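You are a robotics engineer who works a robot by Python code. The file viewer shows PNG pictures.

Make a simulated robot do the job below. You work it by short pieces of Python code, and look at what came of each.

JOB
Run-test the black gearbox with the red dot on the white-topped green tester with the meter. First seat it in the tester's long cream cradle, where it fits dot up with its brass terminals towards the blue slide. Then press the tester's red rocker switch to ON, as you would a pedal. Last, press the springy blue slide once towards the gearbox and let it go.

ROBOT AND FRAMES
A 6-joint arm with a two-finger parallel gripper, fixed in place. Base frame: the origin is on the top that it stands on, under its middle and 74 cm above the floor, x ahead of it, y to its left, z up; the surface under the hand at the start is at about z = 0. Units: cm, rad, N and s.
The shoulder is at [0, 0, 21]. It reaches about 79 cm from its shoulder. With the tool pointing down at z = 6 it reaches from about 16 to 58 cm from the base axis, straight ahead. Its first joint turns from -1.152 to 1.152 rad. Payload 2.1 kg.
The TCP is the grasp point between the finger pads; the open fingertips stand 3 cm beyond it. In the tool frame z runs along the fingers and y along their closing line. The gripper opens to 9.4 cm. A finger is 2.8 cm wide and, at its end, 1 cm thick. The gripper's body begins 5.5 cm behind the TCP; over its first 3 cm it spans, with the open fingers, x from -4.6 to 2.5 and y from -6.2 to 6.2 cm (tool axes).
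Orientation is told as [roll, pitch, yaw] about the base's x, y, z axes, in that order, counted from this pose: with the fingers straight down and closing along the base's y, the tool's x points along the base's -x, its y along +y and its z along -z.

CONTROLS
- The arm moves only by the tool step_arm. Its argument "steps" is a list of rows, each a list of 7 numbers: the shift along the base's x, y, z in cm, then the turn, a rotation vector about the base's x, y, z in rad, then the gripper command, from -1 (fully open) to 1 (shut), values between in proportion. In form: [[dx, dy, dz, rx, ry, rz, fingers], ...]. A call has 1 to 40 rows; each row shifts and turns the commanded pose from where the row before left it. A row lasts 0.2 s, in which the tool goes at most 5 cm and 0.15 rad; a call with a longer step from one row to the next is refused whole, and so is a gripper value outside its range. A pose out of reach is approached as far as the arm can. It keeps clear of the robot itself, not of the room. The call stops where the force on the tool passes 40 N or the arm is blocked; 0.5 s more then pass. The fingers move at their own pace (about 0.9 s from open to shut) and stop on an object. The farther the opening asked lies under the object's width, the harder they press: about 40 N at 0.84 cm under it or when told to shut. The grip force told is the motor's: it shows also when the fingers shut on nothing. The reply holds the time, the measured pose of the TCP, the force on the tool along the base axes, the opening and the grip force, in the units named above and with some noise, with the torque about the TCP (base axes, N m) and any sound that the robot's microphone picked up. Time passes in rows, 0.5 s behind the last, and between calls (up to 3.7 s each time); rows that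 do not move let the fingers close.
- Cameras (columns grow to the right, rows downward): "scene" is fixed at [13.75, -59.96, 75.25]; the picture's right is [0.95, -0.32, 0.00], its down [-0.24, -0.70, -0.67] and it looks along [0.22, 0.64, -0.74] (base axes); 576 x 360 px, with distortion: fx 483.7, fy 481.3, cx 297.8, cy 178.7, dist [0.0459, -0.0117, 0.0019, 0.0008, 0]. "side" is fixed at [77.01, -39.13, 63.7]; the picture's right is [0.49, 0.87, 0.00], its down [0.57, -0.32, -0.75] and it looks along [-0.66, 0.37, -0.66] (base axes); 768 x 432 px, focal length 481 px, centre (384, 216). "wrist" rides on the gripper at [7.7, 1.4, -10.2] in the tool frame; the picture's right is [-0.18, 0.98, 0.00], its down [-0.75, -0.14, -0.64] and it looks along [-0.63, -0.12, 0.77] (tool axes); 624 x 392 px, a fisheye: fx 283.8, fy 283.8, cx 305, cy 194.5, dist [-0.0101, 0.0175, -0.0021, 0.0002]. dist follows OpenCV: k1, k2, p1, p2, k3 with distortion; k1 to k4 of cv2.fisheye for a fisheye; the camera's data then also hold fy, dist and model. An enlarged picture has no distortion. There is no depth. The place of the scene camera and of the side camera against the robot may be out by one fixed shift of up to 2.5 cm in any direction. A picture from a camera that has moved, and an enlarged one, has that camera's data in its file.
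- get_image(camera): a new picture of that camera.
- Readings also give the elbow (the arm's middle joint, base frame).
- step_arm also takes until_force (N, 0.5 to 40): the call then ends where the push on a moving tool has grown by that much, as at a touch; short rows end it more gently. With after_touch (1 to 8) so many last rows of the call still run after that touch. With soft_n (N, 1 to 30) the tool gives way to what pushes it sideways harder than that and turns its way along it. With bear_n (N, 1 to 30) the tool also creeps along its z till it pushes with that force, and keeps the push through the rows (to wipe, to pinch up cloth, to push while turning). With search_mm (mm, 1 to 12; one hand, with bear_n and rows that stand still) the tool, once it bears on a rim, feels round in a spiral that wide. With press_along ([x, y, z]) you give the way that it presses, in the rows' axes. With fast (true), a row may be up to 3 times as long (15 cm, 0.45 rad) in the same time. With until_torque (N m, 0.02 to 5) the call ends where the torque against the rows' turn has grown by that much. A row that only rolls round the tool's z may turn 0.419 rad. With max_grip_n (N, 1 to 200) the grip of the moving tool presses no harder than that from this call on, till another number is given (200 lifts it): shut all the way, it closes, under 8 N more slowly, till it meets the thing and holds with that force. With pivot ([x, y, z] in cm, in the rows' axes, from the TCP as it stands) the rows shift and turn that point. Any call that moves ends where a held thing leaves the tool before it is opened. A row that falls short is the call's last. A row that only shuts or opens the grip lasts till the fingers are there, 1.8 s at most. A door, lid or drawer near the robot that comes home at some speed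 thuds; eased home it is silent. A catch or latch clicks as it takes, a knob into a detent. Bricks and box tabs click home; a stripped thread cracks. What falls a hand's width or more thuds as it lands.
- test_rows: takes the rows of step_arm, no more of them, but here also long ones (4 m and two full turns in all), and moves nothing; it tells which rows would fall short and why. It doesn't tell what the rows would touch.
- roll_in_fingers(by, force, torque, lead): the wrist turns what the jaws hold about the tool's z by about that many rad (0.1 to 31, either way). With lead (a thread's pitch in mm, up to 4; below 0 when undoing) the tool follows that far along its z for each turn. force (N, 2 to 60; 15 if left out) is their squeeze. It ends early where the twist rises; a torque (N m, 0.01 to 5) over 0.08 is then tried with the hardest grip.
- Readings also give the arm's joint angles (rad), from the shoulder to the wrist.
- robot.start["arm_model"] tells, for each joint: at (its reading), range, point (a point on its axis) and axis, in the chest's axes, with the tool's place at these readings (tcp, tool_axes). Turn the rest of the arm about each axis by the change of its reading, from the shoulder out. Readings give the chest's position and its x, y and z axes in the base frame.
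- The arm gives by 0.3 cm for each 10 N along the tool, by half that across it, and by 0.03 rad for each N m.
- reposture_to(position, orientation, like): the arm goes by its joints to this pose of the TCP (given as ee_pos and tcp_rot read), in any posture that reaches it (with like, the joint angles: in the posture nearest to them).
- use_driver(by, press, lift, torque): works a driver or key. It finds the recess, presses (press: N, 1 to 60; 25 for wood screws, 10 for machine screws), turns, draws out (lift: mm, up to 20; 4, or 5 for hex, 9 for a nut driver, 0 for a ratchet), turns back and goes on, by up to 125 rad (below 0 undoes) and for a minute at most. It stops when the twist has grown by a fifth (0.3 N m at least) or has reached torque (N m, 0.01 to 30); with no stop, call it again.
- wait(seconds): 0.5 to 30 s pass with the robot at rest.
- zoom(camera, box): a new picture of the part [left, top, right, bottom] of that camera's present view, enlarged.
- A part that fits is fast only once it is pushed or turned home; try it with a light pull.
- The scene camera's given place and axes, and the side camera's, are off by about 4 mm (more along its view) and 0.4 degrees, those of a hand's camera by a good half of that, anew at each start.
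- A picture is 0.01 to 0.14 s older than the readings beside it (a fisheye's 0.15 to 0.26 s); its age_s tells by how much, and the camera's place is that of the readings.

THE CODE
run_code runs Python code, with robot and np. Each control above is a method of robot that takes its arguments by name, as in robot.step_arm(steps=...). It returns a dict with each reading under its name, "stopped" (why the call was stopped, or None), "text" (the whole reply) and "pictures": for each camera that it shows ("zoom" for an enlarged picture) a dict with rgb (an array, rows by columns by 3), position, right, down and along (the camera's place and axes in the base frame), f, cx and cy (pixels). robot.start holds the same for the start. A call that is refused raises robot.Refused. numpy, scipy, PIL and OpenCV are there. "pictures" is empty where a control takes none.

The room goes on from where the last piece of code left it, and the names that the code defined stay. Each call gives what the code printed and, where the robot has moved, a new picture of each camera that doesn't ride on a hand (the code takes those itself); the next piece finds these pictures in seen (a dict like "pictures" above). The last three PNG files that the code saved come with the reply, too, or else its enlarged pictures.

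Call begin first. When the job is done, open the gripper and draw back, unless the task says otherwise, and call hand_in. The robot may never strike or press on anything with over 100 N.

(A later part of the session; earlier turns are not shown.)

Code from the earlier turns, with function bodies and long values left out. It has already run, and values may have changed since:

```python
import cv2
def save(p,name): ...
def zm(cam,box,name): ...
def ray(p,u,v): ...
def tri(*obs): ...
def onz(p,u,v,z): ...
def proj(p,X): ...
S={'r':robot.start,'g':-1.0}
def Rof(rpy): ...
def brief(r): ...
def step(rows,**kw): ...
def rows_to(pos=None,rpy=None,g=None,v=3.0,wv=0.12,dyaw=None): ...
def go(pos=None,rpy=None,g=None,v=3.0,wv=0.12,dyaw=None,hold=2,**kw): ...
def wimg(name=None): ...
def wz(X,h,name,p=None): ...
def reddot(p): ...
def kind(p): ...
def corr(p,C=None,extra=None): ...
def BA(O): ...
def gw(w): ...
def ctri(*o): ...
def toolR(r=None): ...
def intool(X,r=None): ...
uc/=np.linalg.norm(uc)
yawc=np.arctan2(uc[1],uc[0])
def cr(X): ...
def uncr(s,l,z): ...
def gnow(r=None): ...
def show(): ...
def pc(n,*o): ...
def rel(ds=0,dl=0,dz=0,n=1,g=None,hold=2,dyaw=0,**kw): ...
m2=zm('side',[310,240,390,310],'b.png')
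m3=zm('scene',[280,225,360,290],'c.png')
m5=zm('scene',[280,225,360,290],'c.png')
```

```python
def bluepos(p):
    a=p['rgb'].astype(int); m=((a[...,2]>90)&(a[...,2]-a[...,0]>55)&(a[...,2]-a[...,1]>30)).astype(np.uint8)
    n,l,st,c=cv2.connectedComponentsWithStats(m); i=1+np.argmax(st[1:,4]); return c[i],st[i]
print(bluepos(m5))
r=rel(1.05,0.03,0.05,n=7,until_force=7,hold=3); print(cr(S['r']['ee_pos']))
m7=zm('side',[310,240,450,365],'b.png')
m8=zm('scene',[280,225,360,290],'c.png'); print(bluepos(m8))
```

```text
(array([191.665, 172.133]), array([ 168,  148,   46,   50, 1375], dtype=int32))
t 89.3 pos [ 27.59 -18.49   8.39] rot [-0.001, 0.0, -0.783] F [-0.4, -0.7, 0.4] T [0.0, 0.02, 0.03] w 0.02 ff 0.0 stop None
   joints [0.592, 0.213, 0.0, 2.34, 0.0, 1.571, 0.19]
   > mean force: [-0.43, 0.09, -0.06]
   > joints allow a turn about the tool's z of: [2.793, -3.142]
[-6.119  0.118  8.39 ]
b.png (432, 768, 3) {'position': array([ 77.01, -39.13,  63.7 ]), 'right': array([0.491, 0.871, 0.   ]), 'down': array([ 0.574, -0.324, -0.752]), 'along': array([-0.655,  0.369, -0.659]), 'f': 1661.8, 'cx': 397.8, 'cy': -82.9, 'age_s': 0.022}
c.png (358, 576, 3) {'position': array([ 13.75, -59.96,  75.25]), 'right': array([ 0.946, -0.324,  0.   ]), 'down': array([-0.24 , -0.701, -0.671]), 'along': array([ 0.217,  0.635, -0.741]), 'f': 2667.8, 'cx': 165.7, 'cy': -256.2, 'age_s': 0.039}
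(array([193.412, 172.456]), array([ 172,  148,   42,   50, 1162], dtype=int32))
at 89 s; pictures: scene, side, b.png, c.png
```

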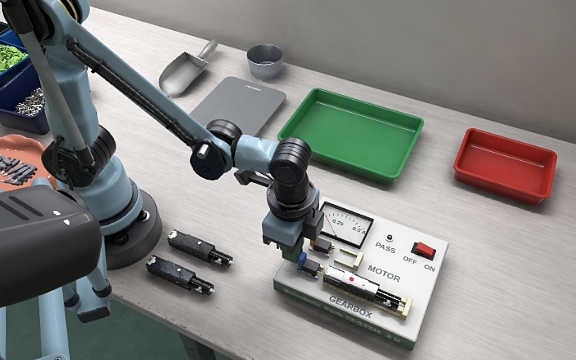

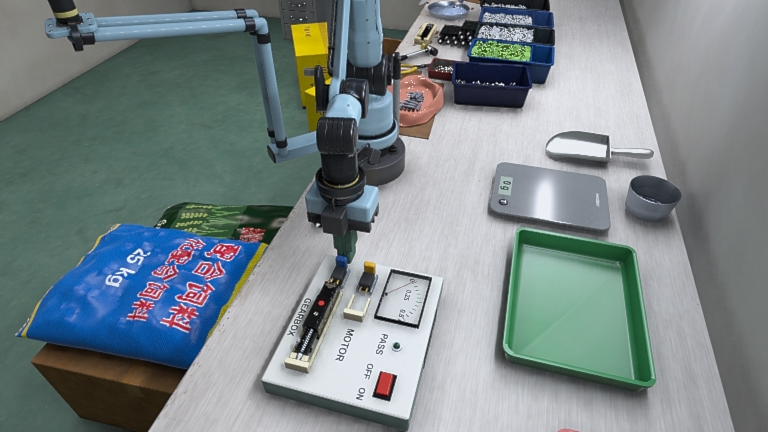

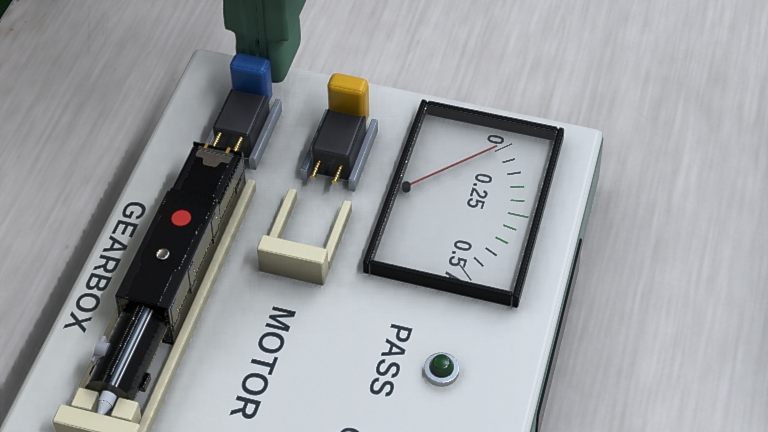

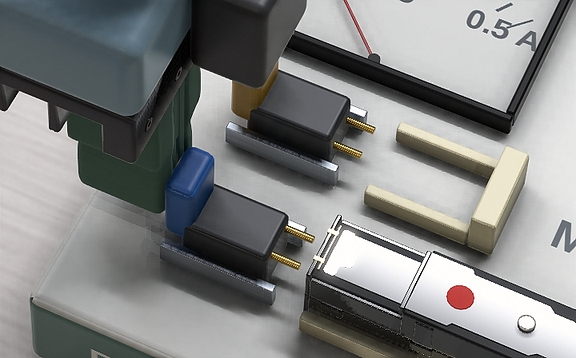

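```python
r=rel(0.3,0,0,n=3,hold=3); print(cr(S['r']['ee_pos']))
m7=zm('side',[310,240,450,365],'b.png')
m8=zm('scene',[280,225,360,290],'c.png'); print(bluepos(m8))
```

```text
t 90.6 pos [ 27.7  -18.58   8.18] rot [0.001, 0.0, -0.783] F [-0.3, 1.3, 0.2] T [0.06, 0.02, 0.0] w 0.01 ff 0.1 stop None
   joints [0.593, 0.222, 0.0, 2.344, 0.002, 1.571, 0.188]
   > mean force: [-0.38, 1.63, -0.05]
   > joints allow a turn about the tool's z of: [2.793, -3.142]
[-5.977  0.132  8.18 ]
b.png (432, 768, 3) {'position': array([ 77.01, -39.13,  63.7 ]), 'right': array([0.491, 0.871, 0.   ]), 'down': array([ 0.574, -0.324, -0.752]), 'along': array([-0.655,  0.369, -0.659]), 'f': 1661.8, 'cx': 397.8, 'cy': -82.9, 'age_s': 0.027}
c.png (358, 576, 3) {'position': array([ 13.75, -59.96,  75.25]), 'right': array([ 0.946, -0.324,  0.   ]), 'down': array([-0.24 , -0.701, -0.671]), 'along': array([ 0.217,  0.635, -0.741]), 'f': 2667.8, 'cx': 165.7, 'cy': -256.2, 'age_s': 0.043}
(array([199.163, 175.132]), array([ 176,  150,   44,   50, 1178], dtype=int32))
at 91 s; pictures: scene, side, b.png, c.png
```

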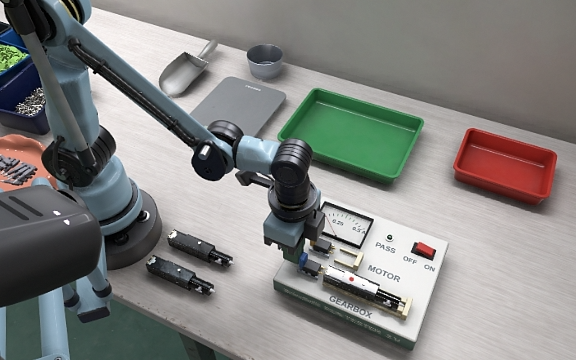

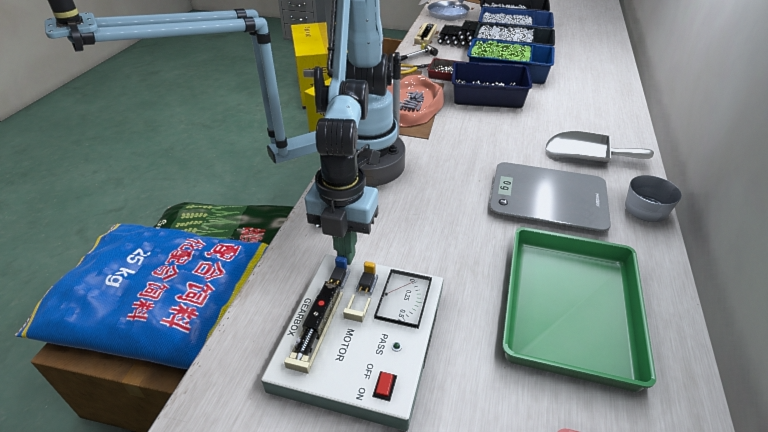

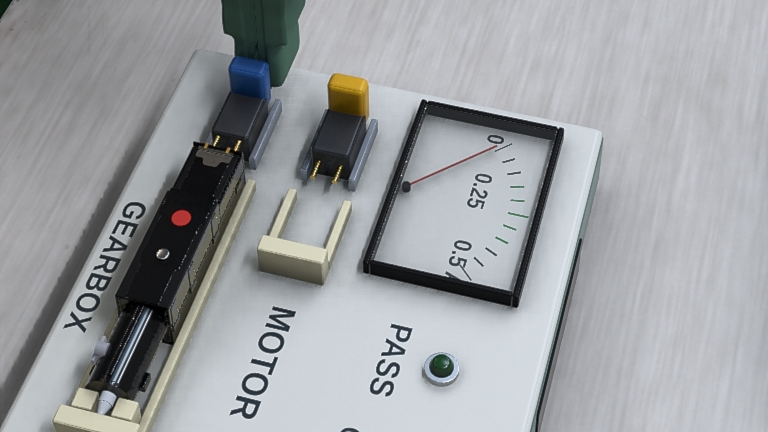

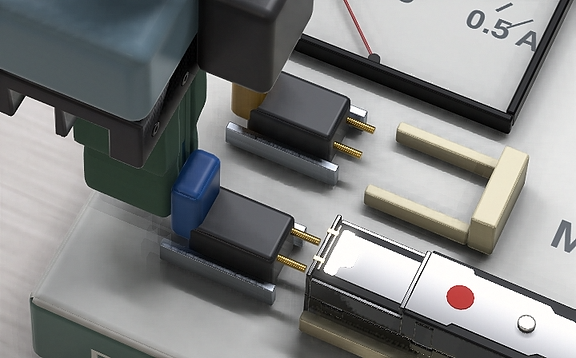

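```python
def fs(r):
    import re
    m=re.search(r'mean force: \[(.*?)\]',r['text']); F=np.array([float(x) for x in m.group(1).split(',')]) if m else np.array(r['contact_force'])
    return -(F-np.array([-0.43,0.09,0]))@uc
r=rel(0.42,0,0,n=3,hold=2); print(cr(S['r']['ee_pos']),fs(r))
m7=zm('side',[310,240,450,365],'a.png')
for i in range(3):
    if fs(r)>4.5: break
    r=rel(0.1,0,0,n=1,hold=2); print(cr(S['r']['ee_pos']),fs(r))
m9=zm('side',[310,240,450,365],'b.png')
m8=zm('scene',[280,225,360,290],'c.png'); print(bluepos(m8))
```

```text
t 91.7 pos [ 27.98 -18.86   8.31] rot [0.001, 0.005, -0.78] F [-2.6, 4.1, 1.0] T [0.05, 0.04, 0.0] w 0.01 ff 0.1 stop None
   joints [0.597, 0.236, 0.0, 2.339, 0.002, 1.573, 0.185]
   > mean force: [-3.45, 4.37, 0.72]
   > joints allow a turn about the tool's z of: [2.793, -3.142]
   > heard: click
[-5.581  0.133  8.31 ] 5.162867571028966
a.png (432, 768, 3) {'position': array([ 77.01, -39.13,  63.7 ]), 'right': array([0.491, 0.871, 0.   ]), 'down': array([ 0.574, -0.324, -0.752]), 'along': array([-0.655,  0.369, -0.659]), 'f': 1661.8, 'cx': 397.8, 'cy': -82.9, 'age_s': 0.045}
b.png (432, 768, 3) {'position': array([ 77.01, -39.13,  63.7 ]), 'right': array([0.491, 0.871, 0.   ]), 'down': array([ 0.574, -0.324, -0.752]), 'along': array([-0.655,  0.369, -0.659]), 'f': 1661.8, 'cx': 397.8, 'cy': -82.9, 'age_s': 0.045}
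c.png (358, 576, 3) {'position': array([ 13.75, -59.96,  75.25]), 'right': array([ 0.946, -0.324,  0.   ]), 'down': array([-0.24 , -0.701, -0.671]), 'along': array([ 0.217,  0.635, -0.741]), 'f': 2667.8, 'cx': 165.7, 'cy': -256.2, 'age_s': 0.028}
(array([208.805, 179.016]), array([ 188,  155,   41,   49, 1152], dtype=int32))
at 92 s; pictures: scene, side, a.png, b.png, c.png
```

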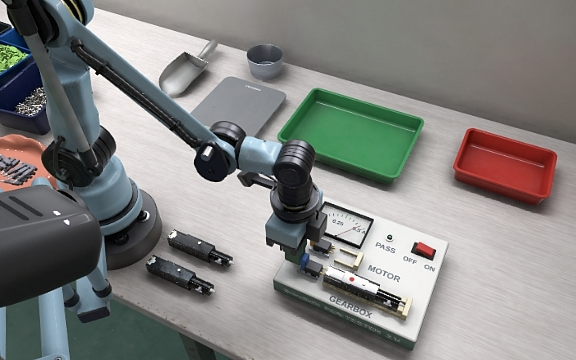

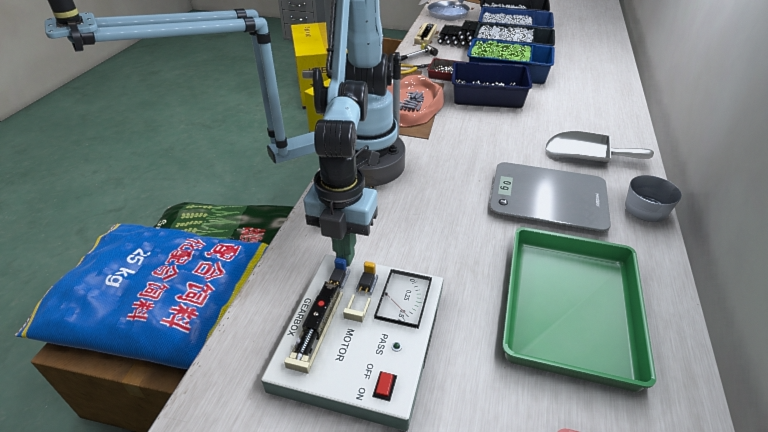

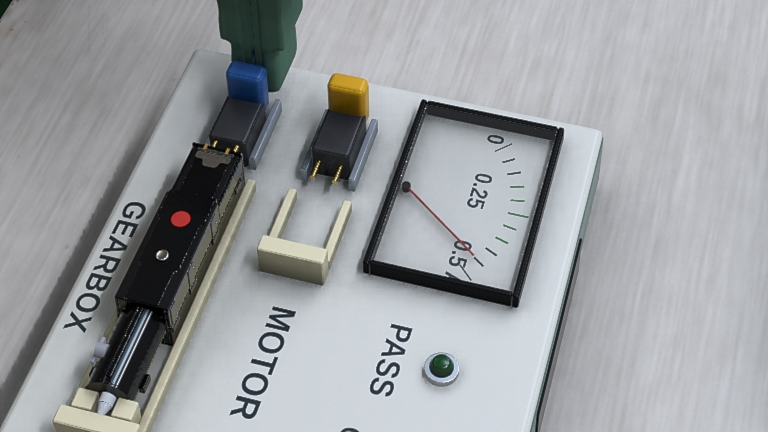

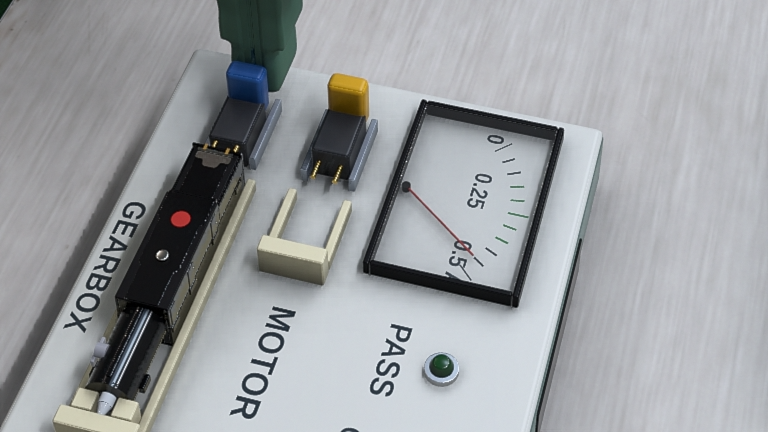

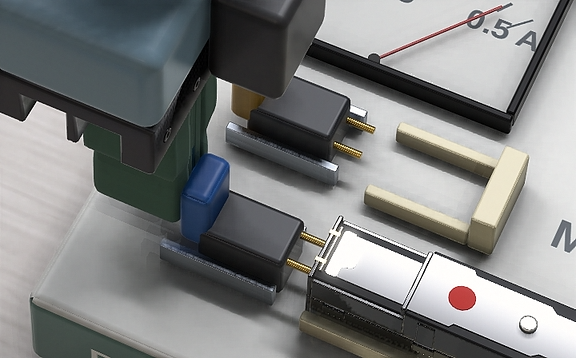

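```python
r=robot.wait(seconds=1.5); S['r']=r; brief(r)
m9=zm('side',[360,255,450,365],'a.png')
r=rel(-1.8,0,0,n=6,hold=2); print(cr(S['r']['ee_pos']))
m7=zm('side',[310,240,450,365],'b.png')
m8=zm('scene',[280,225,360,290],'c.png'); print(bluepos(m8))
```

```text
t 93.7 pos [ 27.98 -18.86   8.31] rot [0.001, 0.005, -0.78] F [-3.5, 4.3, 0.9] T [0.01, 0.0, 0.02] w 0.01 ff 0.0 stop None
   joints [0.597, 0.236, 0.0, 2.339, 0.002, 1.574, 0.185]
   > mean force: [-3.27, 4.19, 0.04]
a.png (432, 768, 3) {'position': array([ 77.01, -39.13,  63.7 ]), 'right': array([0.491, 0.871, 0.   ]), 'down': array([ 0.574, -0.324, -0.752]), 'along': array([-0.655,  0.369, -0.659]), 'f': 1888.4, 'cx': 301.5, 'cy': -153.2, 'age_s': 0.046}
t 95.3 pos [ 26.87 -17.68   8.22] rot [0.001, -0.001, -0.782] F [0.0, 0.0, 0.2] T [-0.04, -0.02, 0.01] w 0.02 ff 0.1 stop None
   joints [0.583, 0.178, 0.0, 2.356, 0.0, 1.569, 0.199]
   > mean force: [-0.08, 0.07, 0.24]
   > joints allow a turn about the tool's z of: [2.793, -3.142]
[-7.201  0.18   8.22 ]
b.png (432, 768, 3) {'position': array([ 77.01, -39.13,  63.7 ]), 'right': array([0.491, 0.871, 0.   ]), 'down': array([ 0.574, -0.324, -0.752]), 'along': array([-0.655,  0.369, -0.659]), 'f': 1661.8, 'cx': 397.8, 'cy': -82.9, 'age_s': 0.031}
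c.png (358, 576, 3) {'position': array([ 13.75, -59.96,  75.25]), 'right': array([ 0.946, -0.324,  0.   ]), 'down': array([-0.24 , -0.701, -0.671]), 'along': array([ 0.217,  0.635, -0.741]), 'f': 2667.8, 'cx': 165.7, 'cy': -256.2, 'age_s': 0.047}
(array([191.455, 172.237]), array([ 168,  148,   46,   50, 1390], dtype=int32))
at 95 s; pictures: scene, side, a.png, b.png, c.png
```

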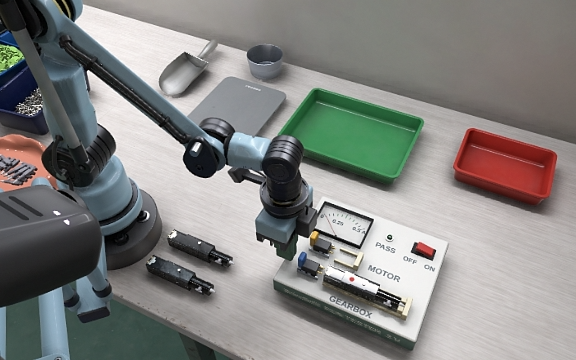

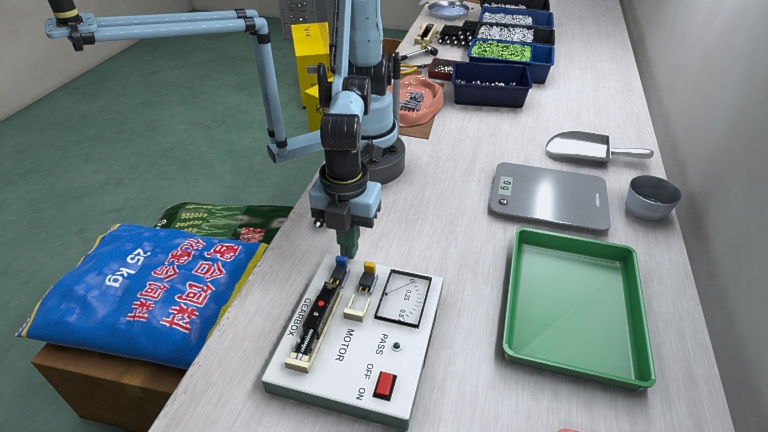

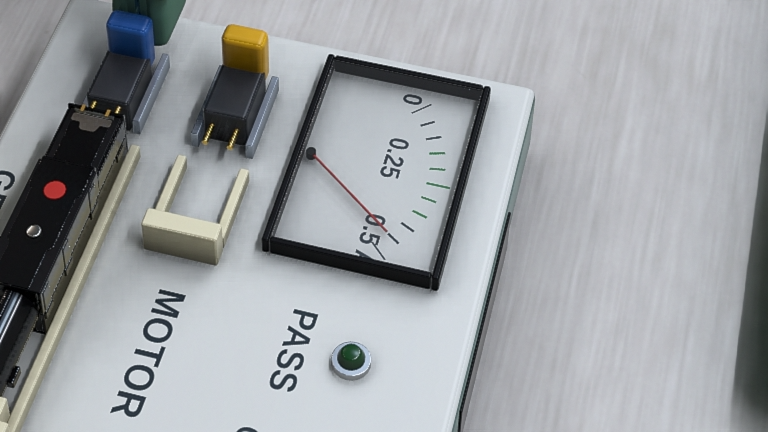

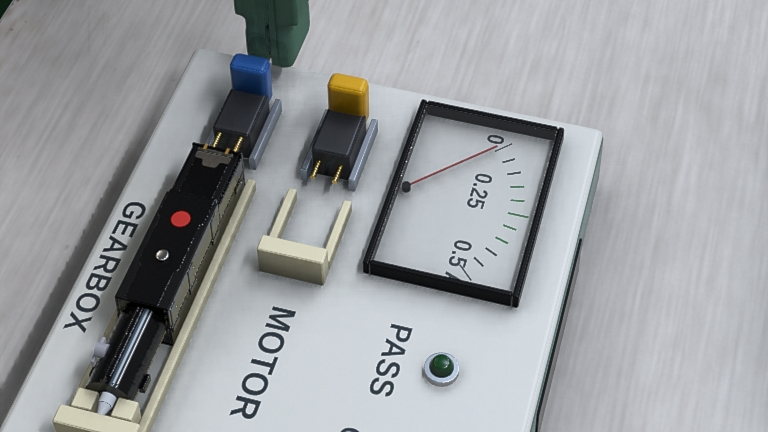

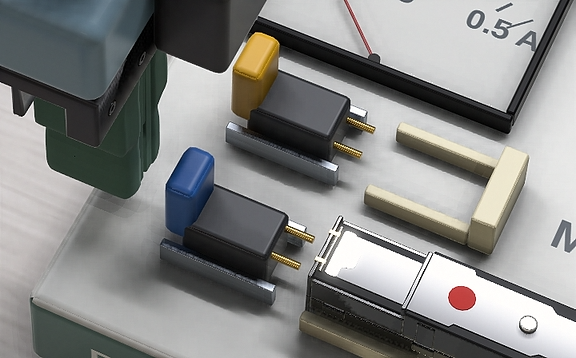

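```python
r=rel(-0.5,0,12,n=6,hold=0)
r=go([30,-10,30],[0,0,0],g=-1,hold=4)
f1=zm('side',[250,245,460,430],'a.png')
f2=zm('scene',[265,190,460,355],'b.png')
```

```text
t 96.9 pos [ 26.49 -17.46  20.41] rot [0.001, -0.001, -0.782] F [-1.2, 0.5, 0.0] T [-0.01, -0.02, 0.0] w 0.02 ff 0.1 stop None
   joints [0.585, -0.105, 0.0, 1.805, 0.0, 1.569, 0.195]
   > joints allow a turn about the tool's z of: [2.793, -3.142]
t 99.2 pos [30.07 -9.93 29.95] rot [-0.007, 0.0, -0.005] F [-0.2, -1.2, 0.8] T [0.04, 0.01, -0.02] w 9.38 ff 0.1 stop None
   joints [0.312, -0.129, 0.0, 1.421, -0.007, 1.569, -0.307]
   > mean force: [0.25, 0.39, 0.16]
   > joints allow a turn about the tool's z of: [3.316, -2.618]
a.png (432, 768, 3) {'position': array([ 77.01, -39.13,  63.7 ]), 'right': array([0.491, 0.871, 0.   ]), 'down': array([ 0.574, -0.324, -0.752]), 'along': array([-0.655,  0.369, -0.659]), 'f': 1122.9, 'cx': 451.7, 'cy': -67.7, 'age_s': 0.034}
b.png (358, 576, 3) {'position': array([ 13.75, -59.96,  75.25]), 'right': array([ 0.946, -0.324,  0.   ]), 'down': array([-0.24 , -0.701, -0.671]), 'along': array([ 0.217,  0.635, -0.741]), 'f': 1053.6, 'cx': 148.0, 'cy': -24.5, 'age_s': 0.017}
at 99 s; pictures: scene, side, a.png, b.png
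```

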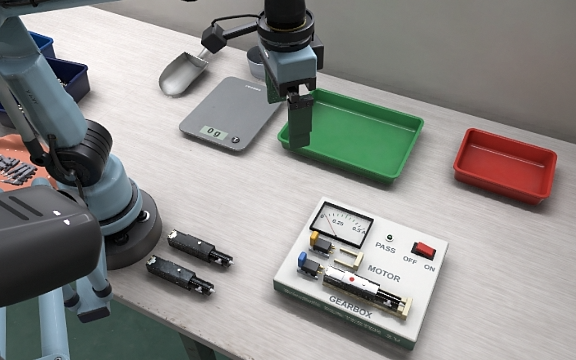

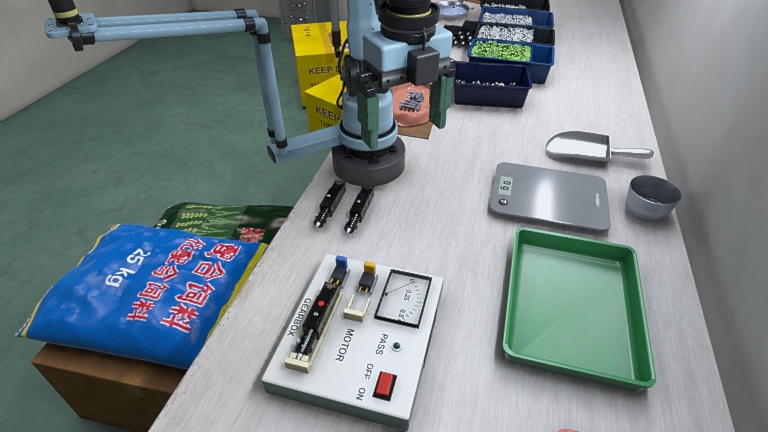

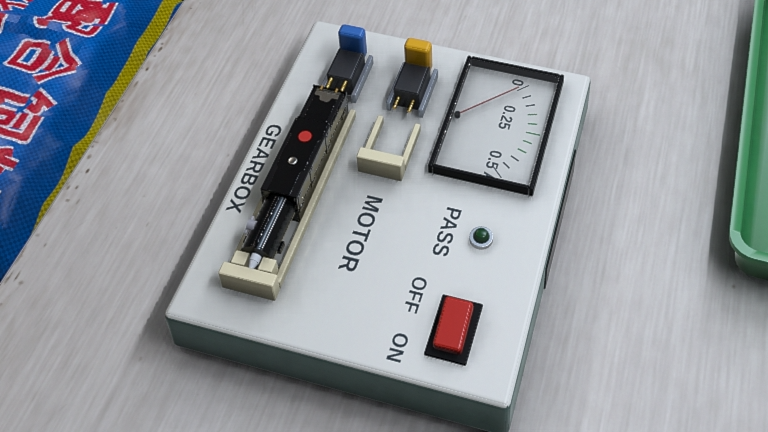

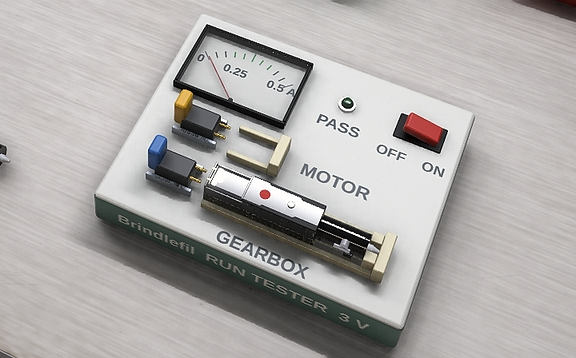

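Request:
hand_in()

```text
Handed in.
```

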